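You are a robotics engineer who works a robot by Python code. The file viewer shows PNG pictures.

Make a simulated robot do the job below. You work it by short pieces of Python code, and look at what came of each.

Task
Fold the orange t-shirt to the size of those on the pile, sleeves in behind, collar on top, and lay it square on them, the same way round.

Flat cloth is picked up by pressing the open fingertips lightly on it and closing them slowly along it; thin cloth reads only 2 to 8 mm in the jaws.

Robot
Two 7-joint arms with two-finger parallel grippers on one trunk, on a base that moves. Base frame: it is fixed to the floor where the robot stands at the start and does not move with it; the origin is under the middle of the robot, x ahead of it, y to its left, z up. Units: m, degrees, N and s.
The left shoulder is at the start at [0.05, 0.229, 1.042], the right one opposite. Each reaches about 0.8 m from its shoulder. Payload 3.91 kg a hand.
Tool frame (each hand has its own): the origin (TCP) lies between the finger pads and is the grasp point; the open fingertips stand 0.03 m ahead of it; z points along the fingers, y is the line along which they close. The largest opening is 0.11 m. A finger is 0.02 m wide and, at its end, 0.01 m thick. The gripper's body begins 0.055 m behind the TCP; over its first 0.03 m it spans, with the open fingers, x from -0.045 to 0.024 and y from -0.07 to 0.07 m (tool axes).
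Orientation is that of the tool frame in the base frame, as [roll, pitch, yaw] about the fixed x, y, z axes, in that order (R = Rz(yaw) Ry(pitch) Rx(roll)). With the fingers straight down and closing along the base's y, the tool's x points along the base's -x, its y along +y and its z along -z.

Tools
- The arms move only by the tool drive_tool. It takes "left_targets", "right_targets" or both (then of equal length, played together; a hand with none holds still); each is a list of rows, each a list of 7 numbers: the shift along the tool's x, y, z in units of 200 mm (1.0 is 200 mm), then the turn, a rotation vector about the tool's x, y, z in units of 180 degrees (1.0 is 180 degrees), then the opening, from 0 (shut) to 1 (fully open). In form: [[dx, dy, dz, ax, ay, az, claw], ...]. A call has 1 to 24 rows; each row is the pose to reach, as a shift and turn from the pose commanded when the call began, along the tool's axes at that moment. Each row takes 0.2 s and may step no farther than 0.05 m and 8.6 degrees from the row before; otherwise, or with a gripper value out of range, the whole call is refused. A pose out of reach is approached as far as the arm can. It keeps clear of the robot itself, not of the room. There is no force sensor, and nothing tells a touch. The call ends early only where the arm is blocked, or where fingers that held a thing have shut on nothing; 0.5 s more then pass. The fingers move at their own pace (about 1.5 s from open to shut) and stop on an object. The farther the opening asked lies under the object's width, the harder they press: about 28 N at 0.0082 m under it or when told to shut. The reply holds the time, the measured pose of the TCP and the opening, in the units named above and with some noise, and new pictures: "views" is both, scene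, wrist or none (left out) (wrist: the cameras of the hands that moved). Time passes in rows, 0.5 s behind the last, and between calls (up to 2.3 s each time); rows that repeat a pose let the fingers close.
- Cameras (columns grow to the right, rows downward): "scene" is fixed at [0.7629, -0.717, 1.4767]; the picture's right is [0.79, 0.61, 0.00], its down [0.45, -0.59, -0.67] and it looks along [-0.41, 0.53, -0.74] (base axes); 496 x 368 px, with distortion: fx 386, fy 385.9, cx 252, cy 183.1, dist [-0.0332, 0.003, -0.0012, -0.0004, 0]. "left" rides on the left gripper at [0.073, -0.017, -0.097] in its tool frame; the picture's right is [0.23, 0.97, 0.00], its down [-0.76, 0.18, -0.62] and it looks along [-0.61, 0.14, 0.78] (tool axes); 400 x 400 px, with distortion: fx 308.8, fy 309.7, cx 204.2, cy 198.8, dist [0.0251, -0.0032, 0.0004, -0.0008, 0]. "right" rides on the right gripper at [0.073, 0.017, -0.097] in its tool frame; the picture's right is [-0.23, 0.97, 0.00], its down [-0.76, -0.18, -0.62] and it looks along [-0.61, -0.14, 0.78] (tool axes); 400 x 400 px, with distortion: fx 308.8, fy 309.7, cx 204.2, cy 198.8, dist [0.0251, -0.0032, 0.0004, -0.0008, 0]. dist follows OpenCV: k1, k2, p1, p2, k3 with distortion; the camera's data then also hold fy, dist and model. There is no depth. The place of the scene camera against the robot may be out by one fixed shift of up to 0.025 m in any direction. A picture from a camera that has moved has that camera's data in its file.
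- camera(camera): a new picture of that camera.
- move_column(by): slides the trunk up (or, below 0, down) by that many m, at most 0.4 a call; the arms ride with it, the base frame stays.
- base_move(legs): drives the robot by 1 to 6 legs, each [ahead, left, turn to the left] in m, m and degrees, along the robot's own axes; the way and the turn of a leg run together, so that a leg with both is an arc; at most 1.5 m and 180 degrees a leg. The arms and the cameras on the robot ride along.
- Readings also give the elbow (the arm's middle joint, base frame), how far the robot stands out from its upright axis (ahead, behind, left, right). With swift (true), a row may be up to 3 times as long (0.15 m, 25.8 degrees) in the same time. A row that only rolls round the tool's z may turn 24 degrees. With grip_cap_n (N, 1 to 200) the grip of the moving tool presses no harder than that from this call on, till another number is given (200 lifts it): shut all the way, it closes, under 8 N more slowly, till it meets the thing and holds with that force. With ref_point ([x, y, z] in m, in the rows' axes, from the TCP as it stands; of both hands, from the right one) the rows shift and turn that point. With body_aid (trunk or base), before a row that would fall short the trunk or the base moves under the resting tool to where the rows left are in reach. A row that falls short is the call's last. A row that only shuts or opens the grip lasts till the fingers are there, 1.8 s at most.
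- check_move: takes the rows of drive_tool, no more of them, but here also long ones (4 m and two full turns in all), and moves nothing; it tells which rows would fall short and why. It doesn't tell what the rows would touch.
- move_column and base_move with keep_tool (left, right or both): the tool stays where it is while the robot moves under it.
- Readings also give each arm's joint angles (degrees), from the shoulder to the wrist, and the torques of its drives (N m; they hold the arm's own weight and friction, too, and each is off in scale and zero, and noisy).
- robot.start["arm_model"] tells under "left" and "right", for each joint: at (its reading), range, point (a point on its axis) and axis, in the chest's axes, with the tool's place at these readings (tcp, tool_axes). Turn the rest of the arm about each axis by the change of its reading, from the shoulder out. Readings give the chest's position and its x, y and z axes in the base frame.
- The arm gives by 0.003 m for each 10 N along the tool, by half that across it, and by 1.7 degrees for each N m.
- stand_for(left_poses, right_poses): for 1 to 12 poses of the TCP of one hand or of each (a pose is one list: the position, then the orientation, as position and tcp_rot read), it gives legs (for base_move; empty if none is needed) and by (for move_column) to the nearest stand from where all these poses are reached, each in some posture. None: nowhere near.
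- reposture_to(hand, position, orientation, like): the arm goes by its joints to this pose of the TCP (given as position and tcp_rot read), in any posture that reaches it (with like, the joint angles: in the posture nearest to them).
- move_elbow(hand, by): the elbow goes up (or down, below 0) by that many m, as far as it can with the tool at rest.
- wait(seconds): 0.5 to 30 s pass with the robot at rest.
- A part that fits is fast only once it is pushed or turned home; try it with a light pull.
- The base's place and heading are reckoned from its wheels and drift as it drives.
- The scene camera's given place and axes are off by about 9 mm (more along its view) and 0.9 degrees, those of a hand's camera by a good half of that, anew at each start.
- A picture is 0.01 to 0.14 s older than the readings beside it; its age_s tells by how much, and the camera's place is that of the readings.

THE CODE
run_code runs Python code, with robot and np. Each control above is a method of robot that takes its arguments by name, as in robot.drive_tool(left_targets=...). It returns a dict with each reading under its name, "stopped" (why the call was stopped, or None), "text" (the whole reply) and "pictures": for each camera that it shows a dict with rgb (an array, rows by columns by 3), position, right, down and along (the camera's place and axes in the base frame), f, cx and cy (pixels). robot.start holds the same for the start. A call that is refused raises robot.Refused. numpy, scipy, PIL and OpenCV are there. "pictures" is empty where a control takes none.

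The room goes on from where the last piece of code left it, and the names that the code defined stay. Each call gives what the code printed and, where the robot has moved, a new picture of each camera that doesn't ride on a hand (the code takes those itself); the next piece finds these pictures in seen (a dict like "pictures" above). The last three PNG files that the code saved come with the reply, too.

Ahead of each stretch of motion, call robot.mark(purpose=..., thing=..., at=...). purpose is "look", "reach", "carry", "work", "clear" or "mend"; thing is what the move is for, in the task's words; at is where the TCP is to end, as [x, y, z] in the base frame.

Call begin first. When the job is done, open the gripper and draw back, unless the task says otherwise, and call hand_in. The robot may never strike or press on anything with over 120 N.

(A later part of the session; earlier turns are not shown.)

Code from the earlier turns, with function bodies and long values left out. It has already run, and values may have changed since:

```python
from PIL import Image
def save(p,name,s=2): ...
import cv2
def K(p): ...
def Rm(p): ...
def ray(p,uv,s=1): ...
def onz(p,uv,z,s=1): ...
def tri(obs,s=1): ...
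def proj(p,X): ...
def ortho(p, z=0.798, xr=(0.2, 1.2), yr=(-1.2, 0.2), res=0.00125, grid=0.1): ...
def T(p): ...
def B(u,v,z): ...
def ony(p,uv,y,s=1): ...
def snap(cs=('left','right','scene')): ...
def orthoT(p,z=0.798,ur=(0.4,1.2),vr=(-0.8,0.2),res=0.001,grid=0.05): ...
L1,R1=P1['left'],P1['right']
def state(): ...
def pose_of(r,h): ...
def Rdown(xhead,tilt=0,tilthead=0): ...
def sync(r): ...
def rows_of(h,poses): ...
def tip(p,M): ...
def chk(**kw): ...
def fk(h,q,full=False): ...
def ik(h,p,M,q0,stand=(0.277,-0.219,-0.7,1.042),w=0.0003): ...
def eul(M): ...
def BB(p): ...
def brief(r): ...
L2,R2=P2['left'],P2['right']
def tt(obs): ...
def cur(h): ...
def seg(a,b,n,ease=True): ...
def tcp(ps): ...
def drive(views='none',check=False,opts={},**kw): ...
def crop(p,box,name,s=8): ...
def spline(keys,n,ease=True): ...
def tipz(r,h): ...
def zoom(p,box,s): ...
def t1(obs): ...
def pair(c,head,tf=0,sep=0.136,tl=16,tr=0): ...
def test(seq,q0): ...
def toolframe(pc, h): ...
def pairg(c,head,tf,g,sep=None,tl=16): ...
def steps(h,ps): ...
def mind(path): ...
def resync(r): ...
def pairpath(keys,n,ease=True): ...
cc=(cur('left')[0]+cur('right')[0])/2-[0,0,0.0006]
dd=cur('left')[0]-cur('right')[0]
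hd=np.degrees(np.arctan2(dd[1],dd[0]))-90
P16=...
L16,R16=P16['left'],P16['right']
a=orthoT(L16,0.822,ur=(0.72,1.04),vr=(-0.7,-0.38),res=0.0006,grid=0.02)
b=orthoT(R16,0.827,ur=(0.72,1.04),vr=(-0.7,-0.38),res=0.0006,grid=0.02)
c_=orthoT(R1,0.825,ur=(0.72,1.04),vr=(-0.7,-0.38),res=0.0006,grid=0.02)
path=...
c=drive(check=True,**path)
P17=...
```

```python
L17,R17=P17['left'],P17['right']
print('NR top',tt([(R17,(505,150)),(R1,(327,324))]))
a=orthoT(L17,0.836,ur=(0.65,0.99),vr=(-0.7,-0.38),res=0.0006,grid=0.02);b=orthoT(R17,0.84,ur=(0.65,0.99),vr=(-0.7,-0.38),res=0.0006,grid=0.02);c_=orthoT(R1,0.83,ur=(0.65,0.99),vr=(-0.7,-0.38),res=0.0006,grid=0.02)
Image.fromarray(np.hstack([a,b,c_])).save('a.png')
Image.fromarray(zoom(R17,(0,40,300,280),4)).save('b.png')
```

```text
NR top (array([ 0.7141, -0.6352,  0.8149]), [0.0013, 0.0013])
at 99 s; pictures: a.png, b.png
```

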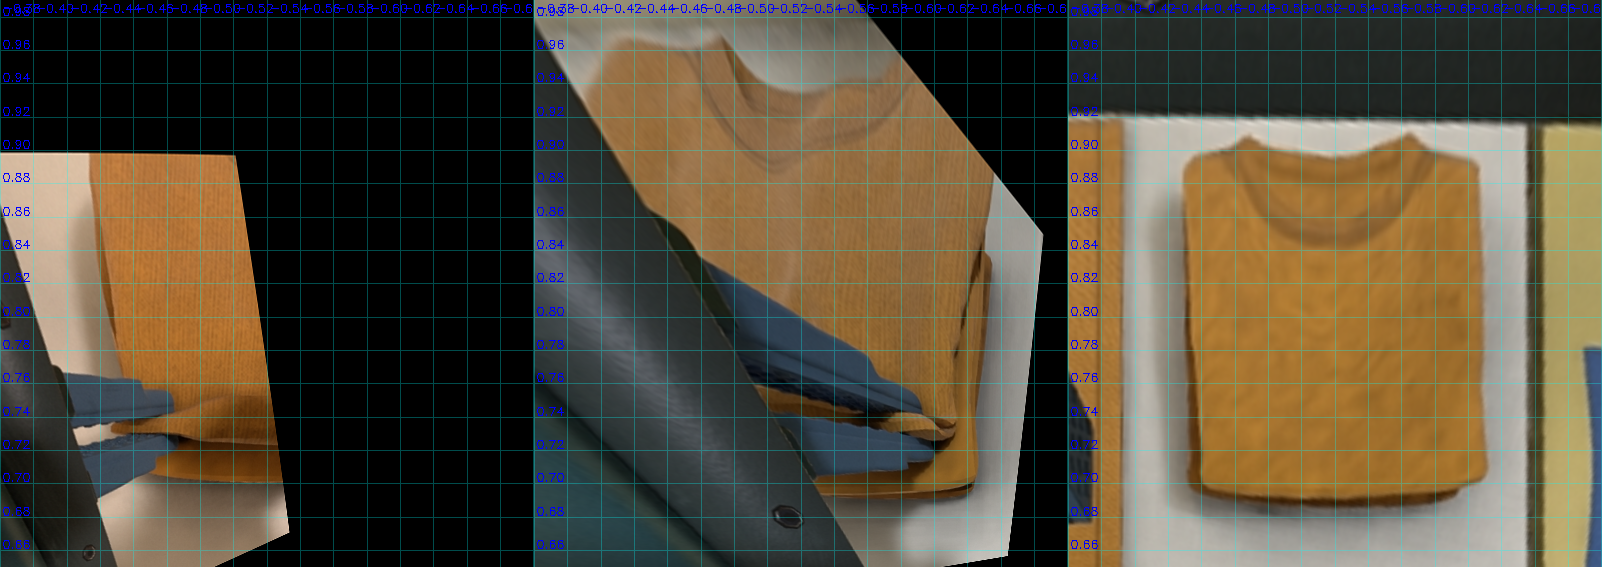

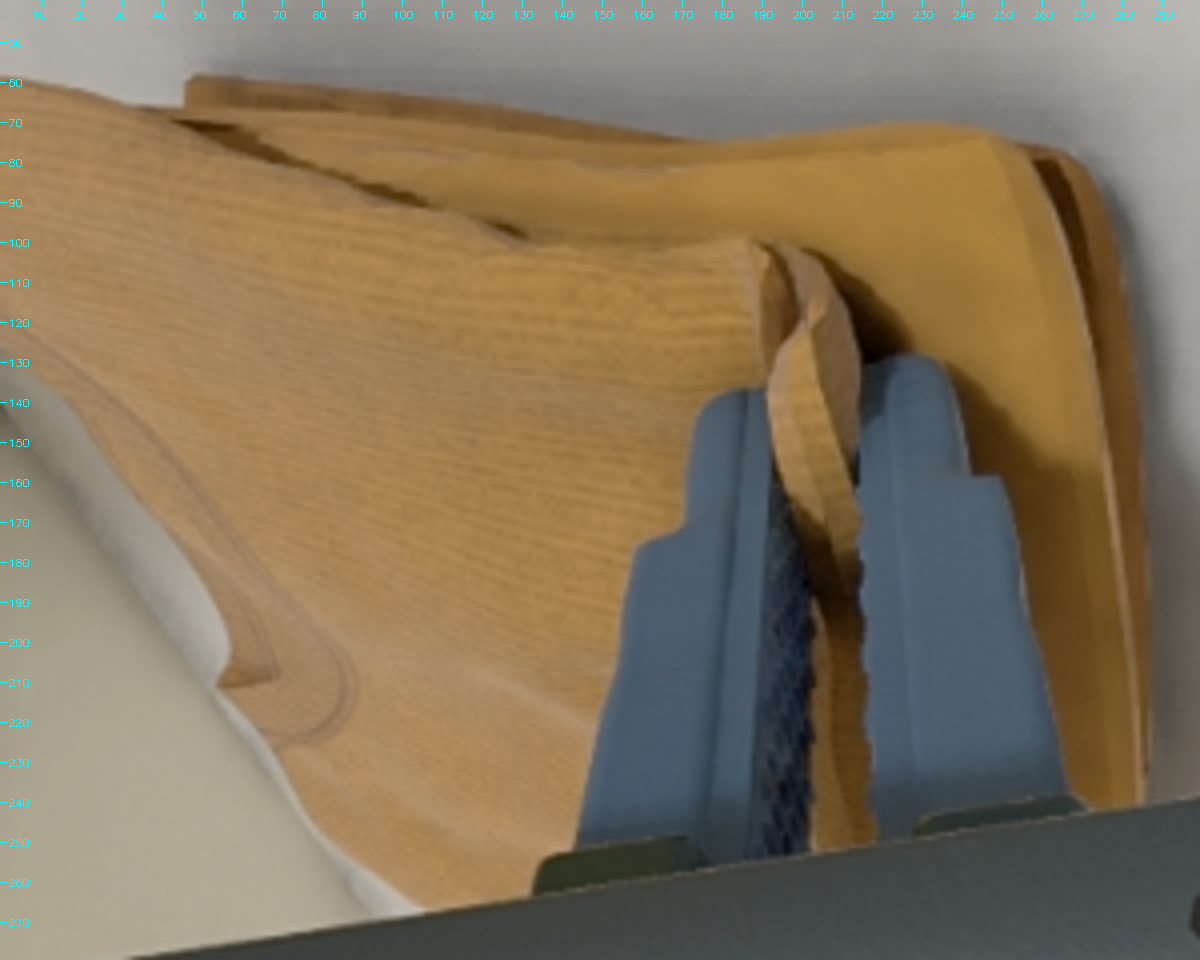

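```python
def onu(p,uv,u,s=1):
    o,d=ray(p,uv,s);o=T(o);d=T(d);return o+d*(u-o[0])/d[0]
for u in [0.91,0.92,0.93]: print('collar tip L',onu(R17,(54,211),u))
for u in [0.85,0.86]: print('neck low',onu(R17,(89,210),u))
for u in [0.895,0.905]: print('shoulder L',onu(R17,(90,262),u))
for z in [0.84,0.85,0.86]: print(z,'right edge',T(onz(R17,(0,59),z)),T(onz(R17,(188,100),z)),'left edge',T(onz(L17,(0,133),z)),T(onz(L17,(140,169),z)))
for z in [0.82,0.83]: print(z,'pile right edge',T(onz(R17,(45,66),z)),T(onz(R17,(160,75),z)),T(onz(R17,(245,73),z)),'near',T(onz(R17,(275,150),z)),T(onz(R17,(285,240),z)),'L: left edge',T(onz(L17,(80,160),z)),'near',T(onz(L17,(243,178),z)),T(onz(L17,(310,3),z)))
print('lower far right',T(onz(R17,(47,59),0.808)))
```

```text
collar tip L [ 0.91   -0.5275  0.8597]
collar tip L [ 0.92   -0.5215  0.8563]
collar tip L [ 0.93   -0.5154  0.8528]
neck low [ 0.85   -0.5447  0.8579]
neck low [ 0.86   -0.5378  0.8533]
shoulder L [ 0.895  -0.465   0.8643]
shoulder L [ 0.905  -0.456   0.8608]
0.84 right edge [ 0.8867 -0.6555  0.84  ] [ 0.7375 -0.6329  0.84  ] left edge [ 0.8915 -0.435   0.84  ] [ 0.7646 -0.4544  0.84  ]
0.85 right edge [ 0.8652 -0.6583  0.85  ] [ 0.7293 -0.6377  0.85  ] left edge [ 0.8752 -0.4407  0.85  ] [ 0.7574 -0.4588  0.85  ]
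0.86 right edge [ 0.8436 -0.6611  0.86  ] [ 0.7211 -0.6425  0.86  ] left edge [ 0.859  -0.4464  0.86  ] [ 0.7503 -0.4631  0.86  ]
0.82 pile right edge [ 0.8741 -0.6437  0.82  ] [ 0.7691 -0.6371  0.82  ] [ 0.7166 -0.6376  0.82  ] near [ 0.7045 -0.5974  0.82  ] [ 0.7021 -0.5282  0.82  ] L: left edge [ 0.8322 -0.4328  0.82  ] near [ 0.7102 -0.4662  0.82  ] [ 0.7054 -0.5519  0.82  ]
0.83 pile right edge [ 0.8567 -0.647   0.83  ] [ 0.7597 -0.6408  0.83  ] [ 0.7113 -0.6413  0.83  ] near [ 0.7001 -0.6042  0.83  ] [ 0.6979 -0.5402  0.83  ] L: left edge [ 0.8217 -0.4379  0.83  ] near [ 0.7074 -0.4693  0.83  ] [ 0.7028 -0.5496  0.83  ]
lower far right [ 0.8876 -0.6448  0.808 ]
at 99 s; pictures: none, as the robot has not moved
```

```python
k=[[0.722,-0.546,0.846,1.5,31,0],[0.7225,-0.545,0.853,1.5,30,0.05],[0.715,-0.545,0.860,1.5,28,0.27],[0.698,-0.545,0.863,1.5,24,0.36],[0.68,-0.545,0.868,1.5,20,0.40]]
pts=[pairg(x[:3],x[3],x[4],x[5]) for x in k]
path={}
for h in ['left','right']:
    path[h]=[pts[1][h]]+seg(pts[1][h],pts[2][h],3,False)+seg(pts[2][h],pts[3][h],2,False)+seg(pts[3][h],pts[4][h],2,False)
path['left']+=spline([pts[4]['left'],([0.665,-0.46,0.92],Rdown(-90,12,0),0.6),([0.66,-0.33,1.05],Rdown(-85),1.0)],13)
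path['right']+=spline([pts[4]['right'],([0.675,-0.615,0.925],Rdown(-90,12,0),0.6),([0.76,-0.615,1.06],Rdown(-90),1.0)],13)
print([steps(h,path[h]) for h in path],mind(path).min())
c=drive(check=True,**path)
if 'every row' in c['text']:
    robot.mark(purpose="clear",thing="orange t-shirt",at=BB([0.76,-0.615,1.09]))
    r=drive(**path)
    P18=snap();save(P18['right'],'right.png');save(P18['left'],'left.png')
    Image.fromarray(orthoT(P18['right'],0.85,ur=(0.65,0.99),vr=(-0.7,-0.38),res=0.0004,grid=0.02)).save('a.png')
```

```text
[array([0.0241, 5.2819]), array([0.0217, 2.6629])] 0.013
CHECK every row is in reach
t 107.1 stopped None
left tip [ 0.6592 -0.3299  1.0501] z [-0.   -0.01 -1.  ] xhead -85.1 w 0.1075 q [104.6, 25.9, -91.2, 110.5, -75.7, 90.0, 5.9] tq [13.13, -0.09, 5.17, -2.43, -0.02, -0.09, -0.07]
right tip [ 0.7598 -0.6143  1.0601] z [-0. -0. -1.] xhead -89.9 w 0.1075 q [105.3, 42.2, -96.4, 88.0, -78.7, 94.4, 129.0] tq [14.73, -1.01, 7.4, -0.7, -0.06, -0.12, 0.03]
chest [ 0.2803 -0.336   1.1915]
at 107 s; pictures: scene, right.png, left.png, a.png
```

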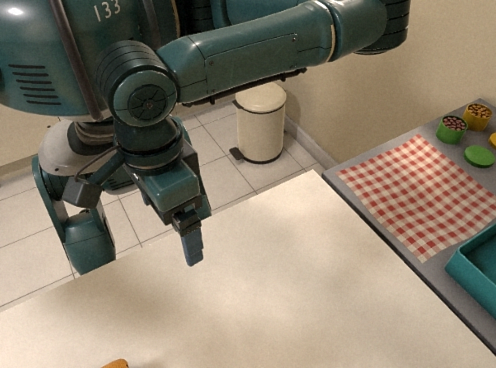

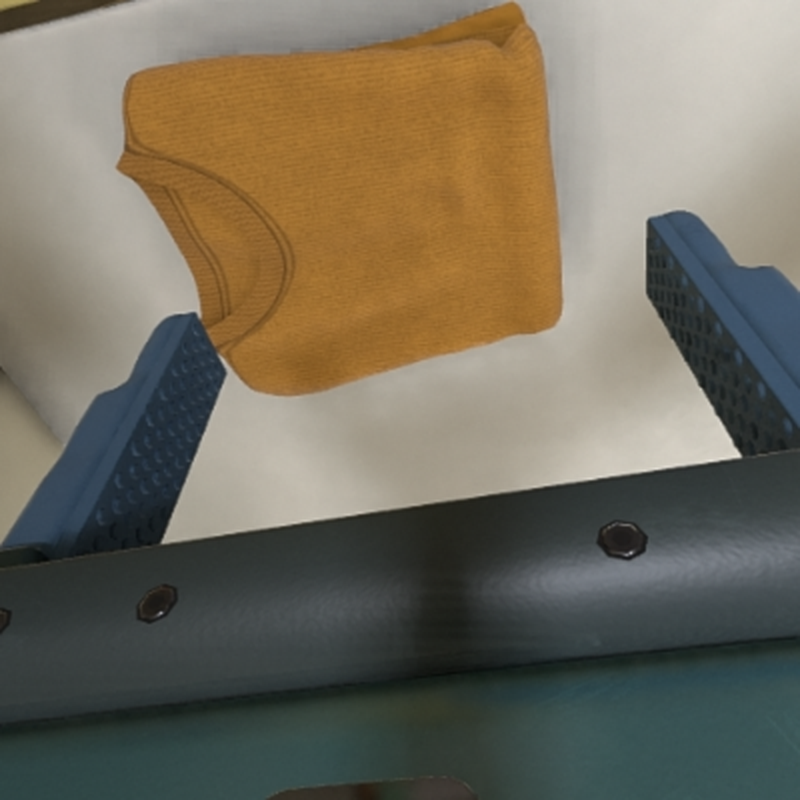

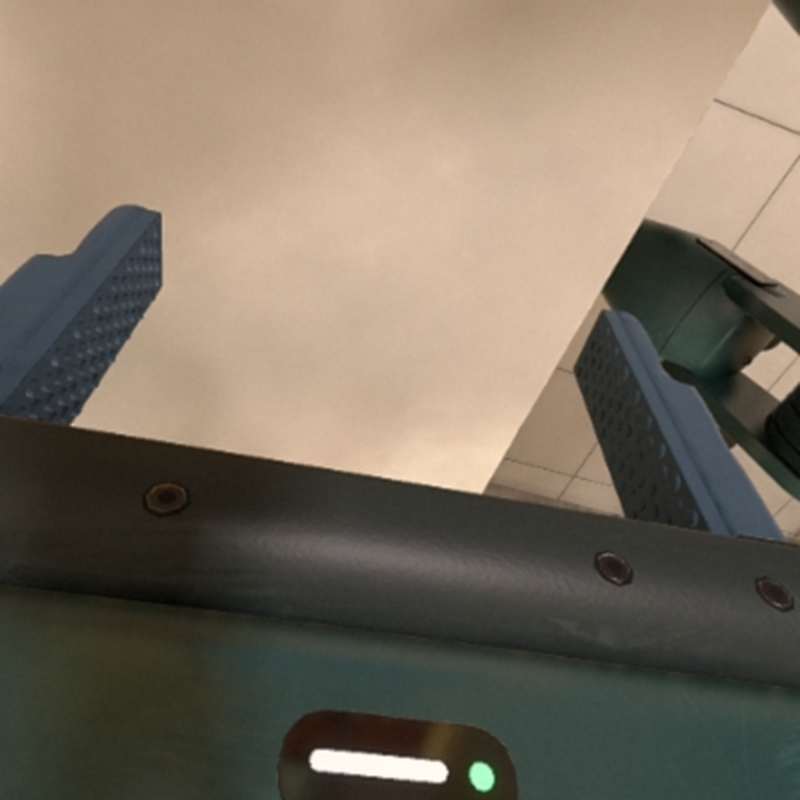

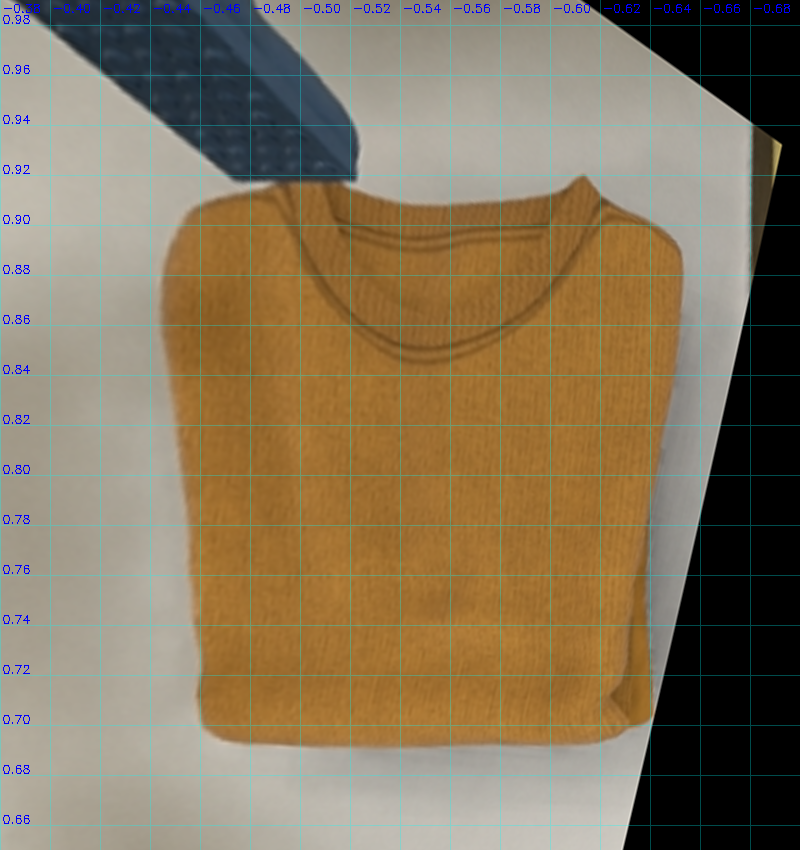

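```python
R18=P18['right']
Image.fromarray(zoom(R18,(50,0,290,210),4)).save('a.png')
Image.fromarray(zoom(R17,(0,110,130,280),6)).save('b.png')
Image.fromarray(zoom(P18['scene'],(80,335,160,368),10)).save('c.png')
print(t1([(R17,(67,226)),(R18,(111,177))]))
print(t1([(R17,(63,208)),(R18,(108,160))]))
print(t1([(R17,(250,74)),(R18,(259,2))]))
for z in [0.84,0.85,0.86,0.87]:
    print(z,[T(onz(R18,uv,z,2))[:2].round(3) for uv in [(133,75),(300,394),(558,322),(530,30),(118,166),(350,50),(430,360)]])
```

```text
(array([ 0.9126, -0.4977,  0.8572]), [0.0053, 0.0053])
(array([ 0.9079, -0.5195,  0.8525]), [0.0051, 0.0051])
(array([ 0.7019, -0.6416,  0.8419]), [0.0038, 0.0038])
0.84 [array([ 0.893, -0.651]), array([ 0.88 , -0.438]), array([ 0.695, -0.457]), array([ 0.696, -0.626]), array([ 0.924, -0.612]), array([ 0.784, -0.638]), array([ 0.783, -0.446])]
0.85 [array([ 0.889, -0.652]), array([ 0.876, -0.445]), array([ 0.696, -0.464]), array([ 0.697, -0.628]), array([ 0.919, -0.614]), array([ 0.782, -0.639]), array([ 0.782, -0.453])]
0.86 [array([ 0.885, -0.653]), array([ 0.872, -0.452]), array([ 0.698, -0.47 ]), array([ 0.699, -0.63 ]), array([ 0.913, -0.616]), array([ 0.781, -0.64 ]), array([ 0.781, -0.46 ])]
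0.87 [array([ 0.88 , -0.654]), array([ 0.868, -0.46 ]), array([ 0.699, -0.477]), array([ 0.7  , -0.631]), array([ 0.908, -0.618]), array([ 0.78 , -0.642]), array([ 0.779, -0.467])]
at 107 s; pictures: a.png, b.png, c.png
```

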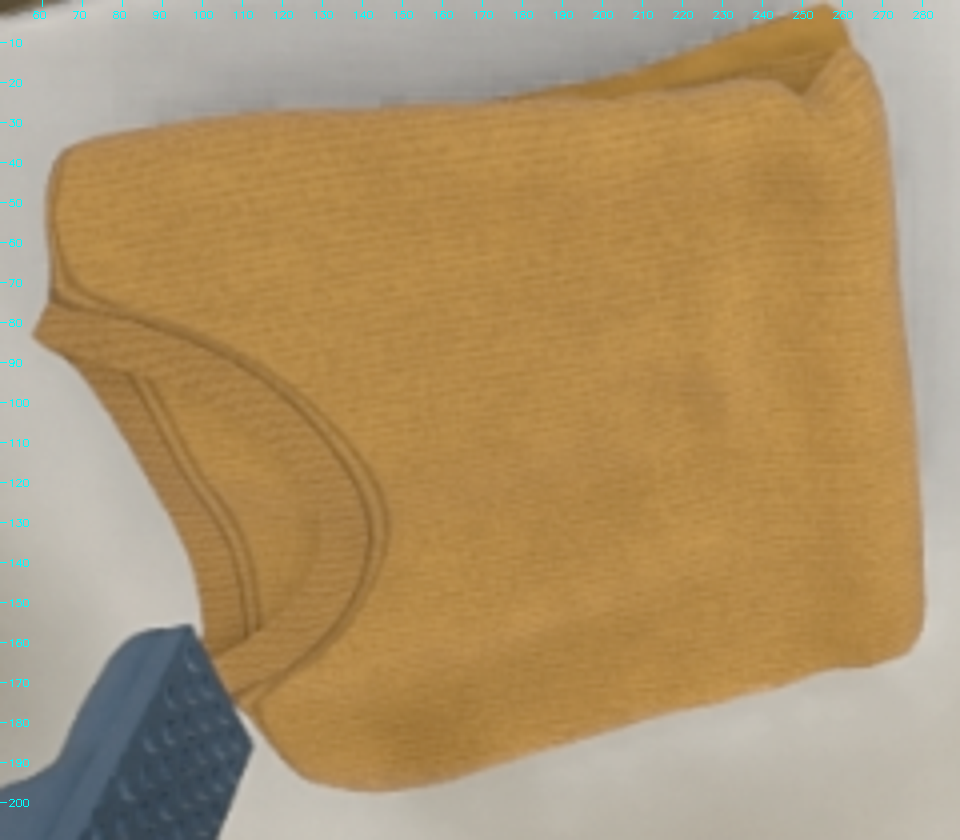

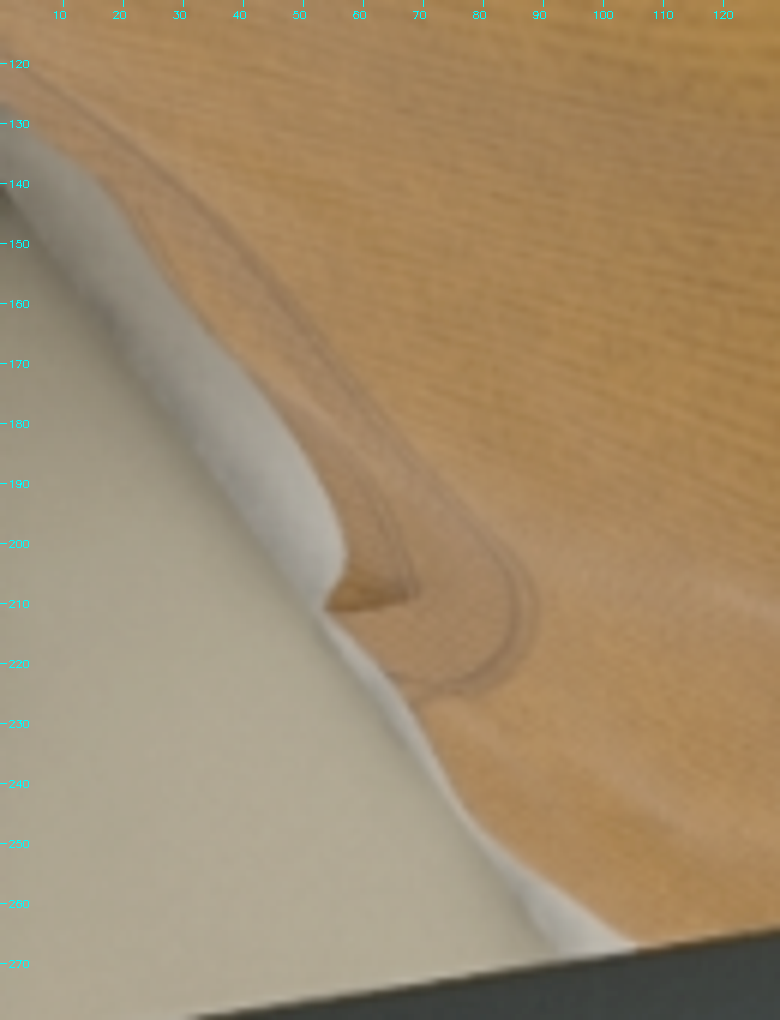

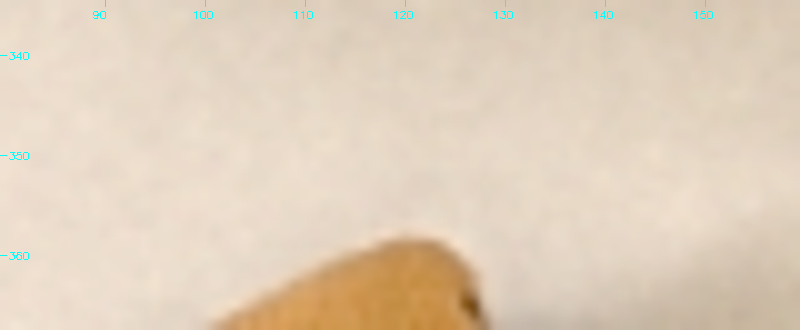

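```python
path={'left':spline([cur('left'),([0.725,-0.395,1.06],Rdown(180),1.0)],16)}
print(steps('left',path['left']))
c=drive(check=True,**path)
if 'every row' in c['text']:
    robot.mark(purpose="look",thing="orange t-shirt on the pile",at=BB([0.725,-0.395,1.09]))
    r=drive(**path)
    P19=snap();save(P19['left'],'left.png')
    Image.fromarray(orthoT(P19['left'],0.853,ur=(0.65,0.99),vr=(-0.7,-0.38),res=0.0004,grid=0.02)).save('a.png')
```

```text
[0.0076 7.7686]
CHECK every row is in reach
t 110.5 stopped None
left tip [ 0.725  -0.3954  1.0596] z [-0. -0. -1.] xhead -180.0 w 0.1075 q [99.6, 12.1, -86.3, 86.2, -80.7, 96.2, -98.6] tq [15.36, 0.19, 5.13, -1.02, -0.14, 0.1, -0.03]
right tip [ 0.7597 -0.6149  1.0597] z [-0. -0. -1.] xhead -89.9 w 0.1075 q [105.4, 42.3, -96.4, 88.2, -78.8, 94.3, 129.1] tq [14.8, -1.73, 7.76, -1.02, 0.04, -0.01, 0.01]
chest [ 0.2803 -0.3365  1.1913]
at 111 s; pictures: scene, left.png, a.png
```

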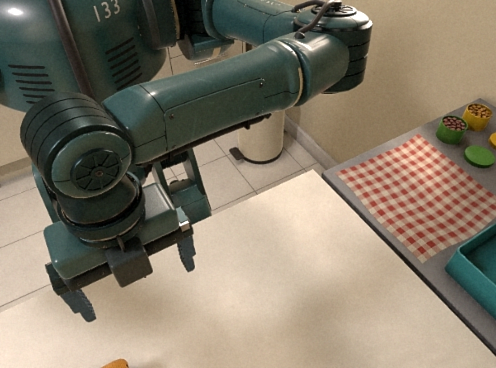

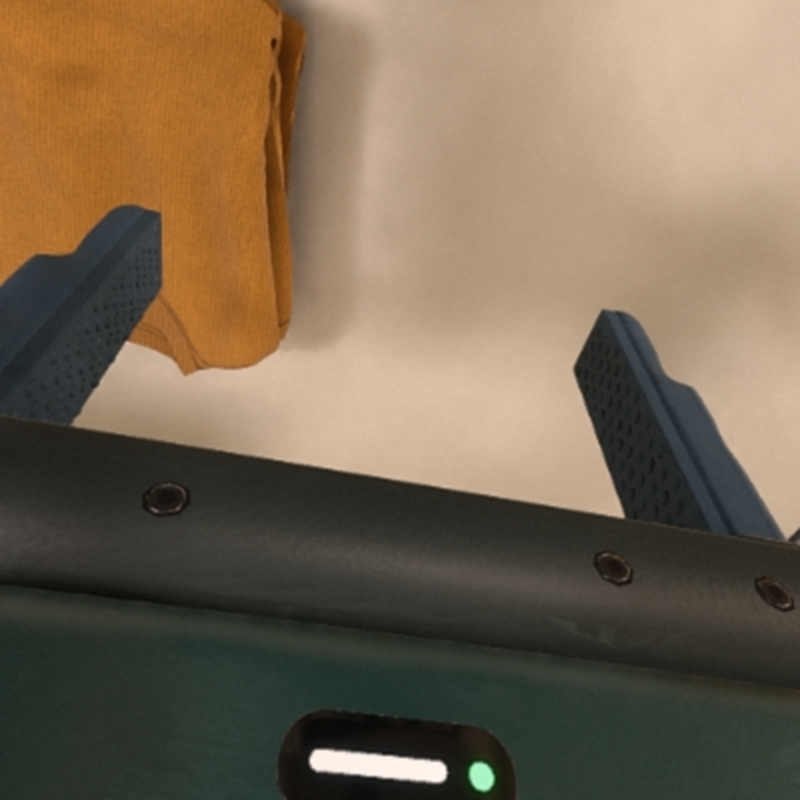

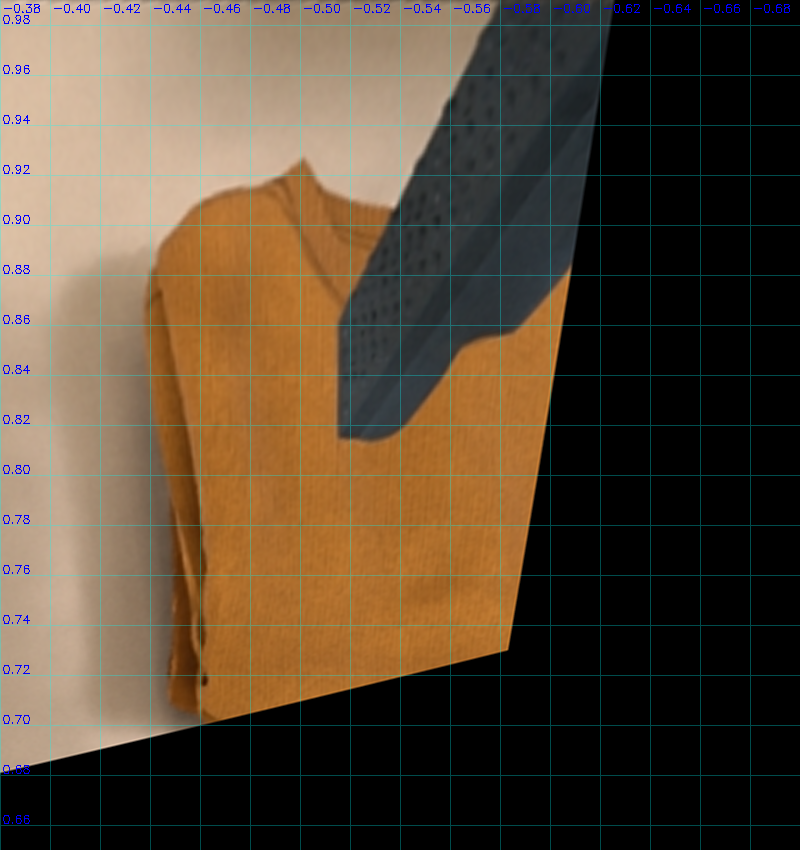

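```python
L19=P19['left']
res=0.0003
a=orthoT(L2,0.799,ur=(0.666,0.906),vr=(-0.08,0.06),res=res,grid=0)   # flat shirt, collar to the left
a=np.rot90(a,-1).copy()
b=orthoT(R18,0.855,ur=(0.81,0.95),vr=(-0.675,-0.435),res=res,grid=0)
c_=orthoT(L19,0.855,ur=(0.81,0.95),vr=(-0.675,-0.435),res=res,grid=0)
hh=min(a.shape[0],b.shape[0]);ww=min(a.shape[1],b.shape[1])
im=np.vstack([a[:hh,:ww],b[:hh,:ww],c_[:hh,:ww]]).copy()
for x in range(0,ww,int(round(0.01/res*3))): cv2.line(im,(x,0),(x,im.shape[0]),(0,255,255),1)
Image.fromarray(im).save('a.png')
Image.fromarray(zoom(L19,(80,0,190,195),5)).save('b.png')
```

```text
at 111 s; pictures: a.png, b.png
```

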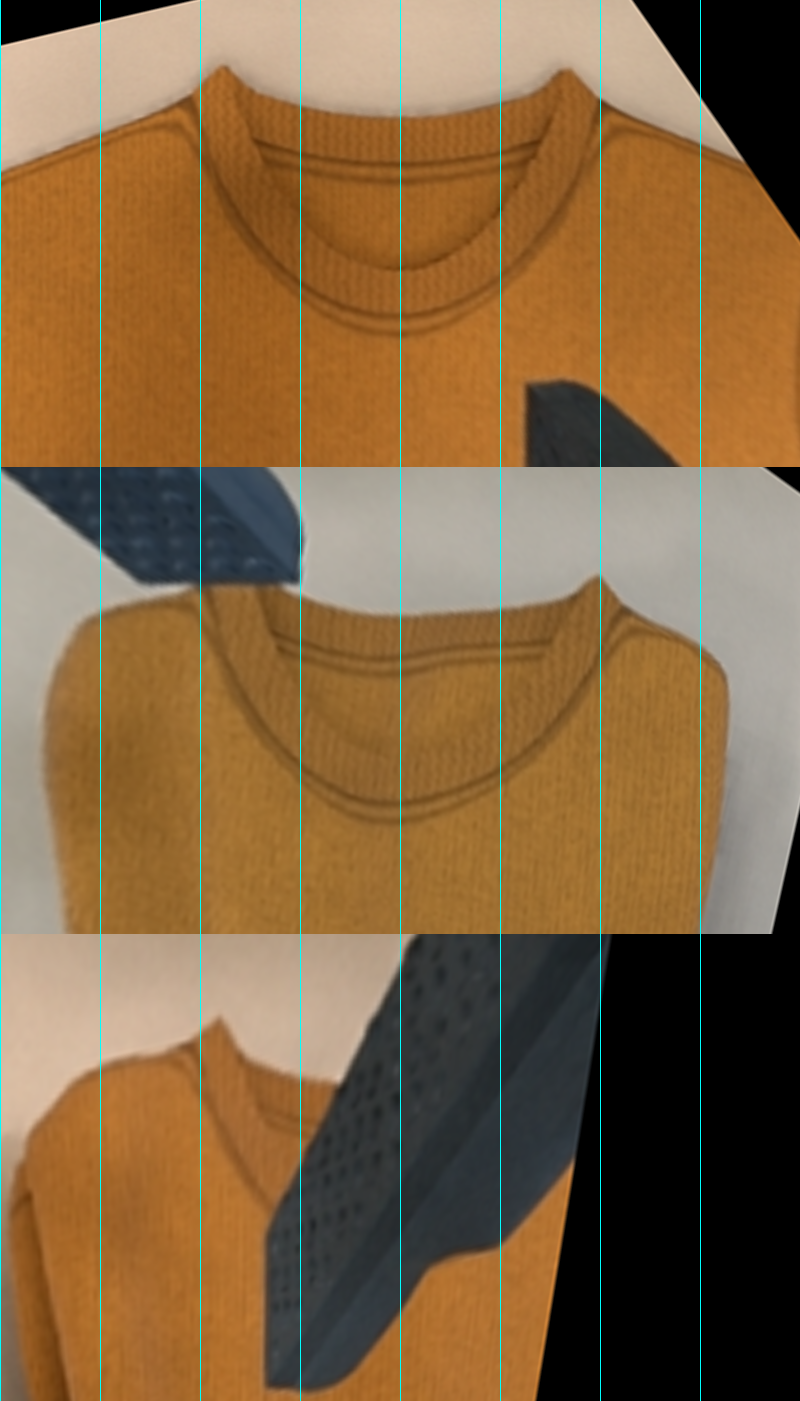

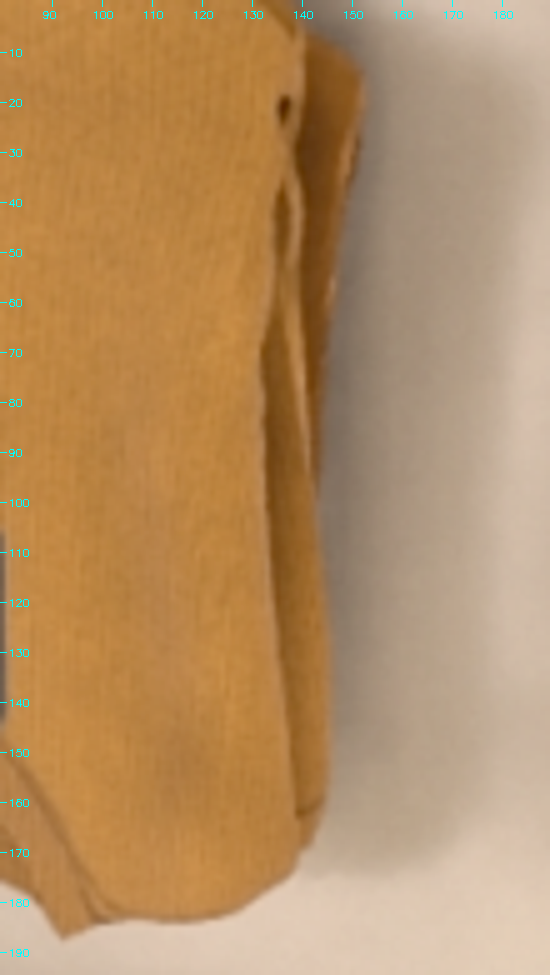

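Request:
hand_in()

```text
Handed in.
```

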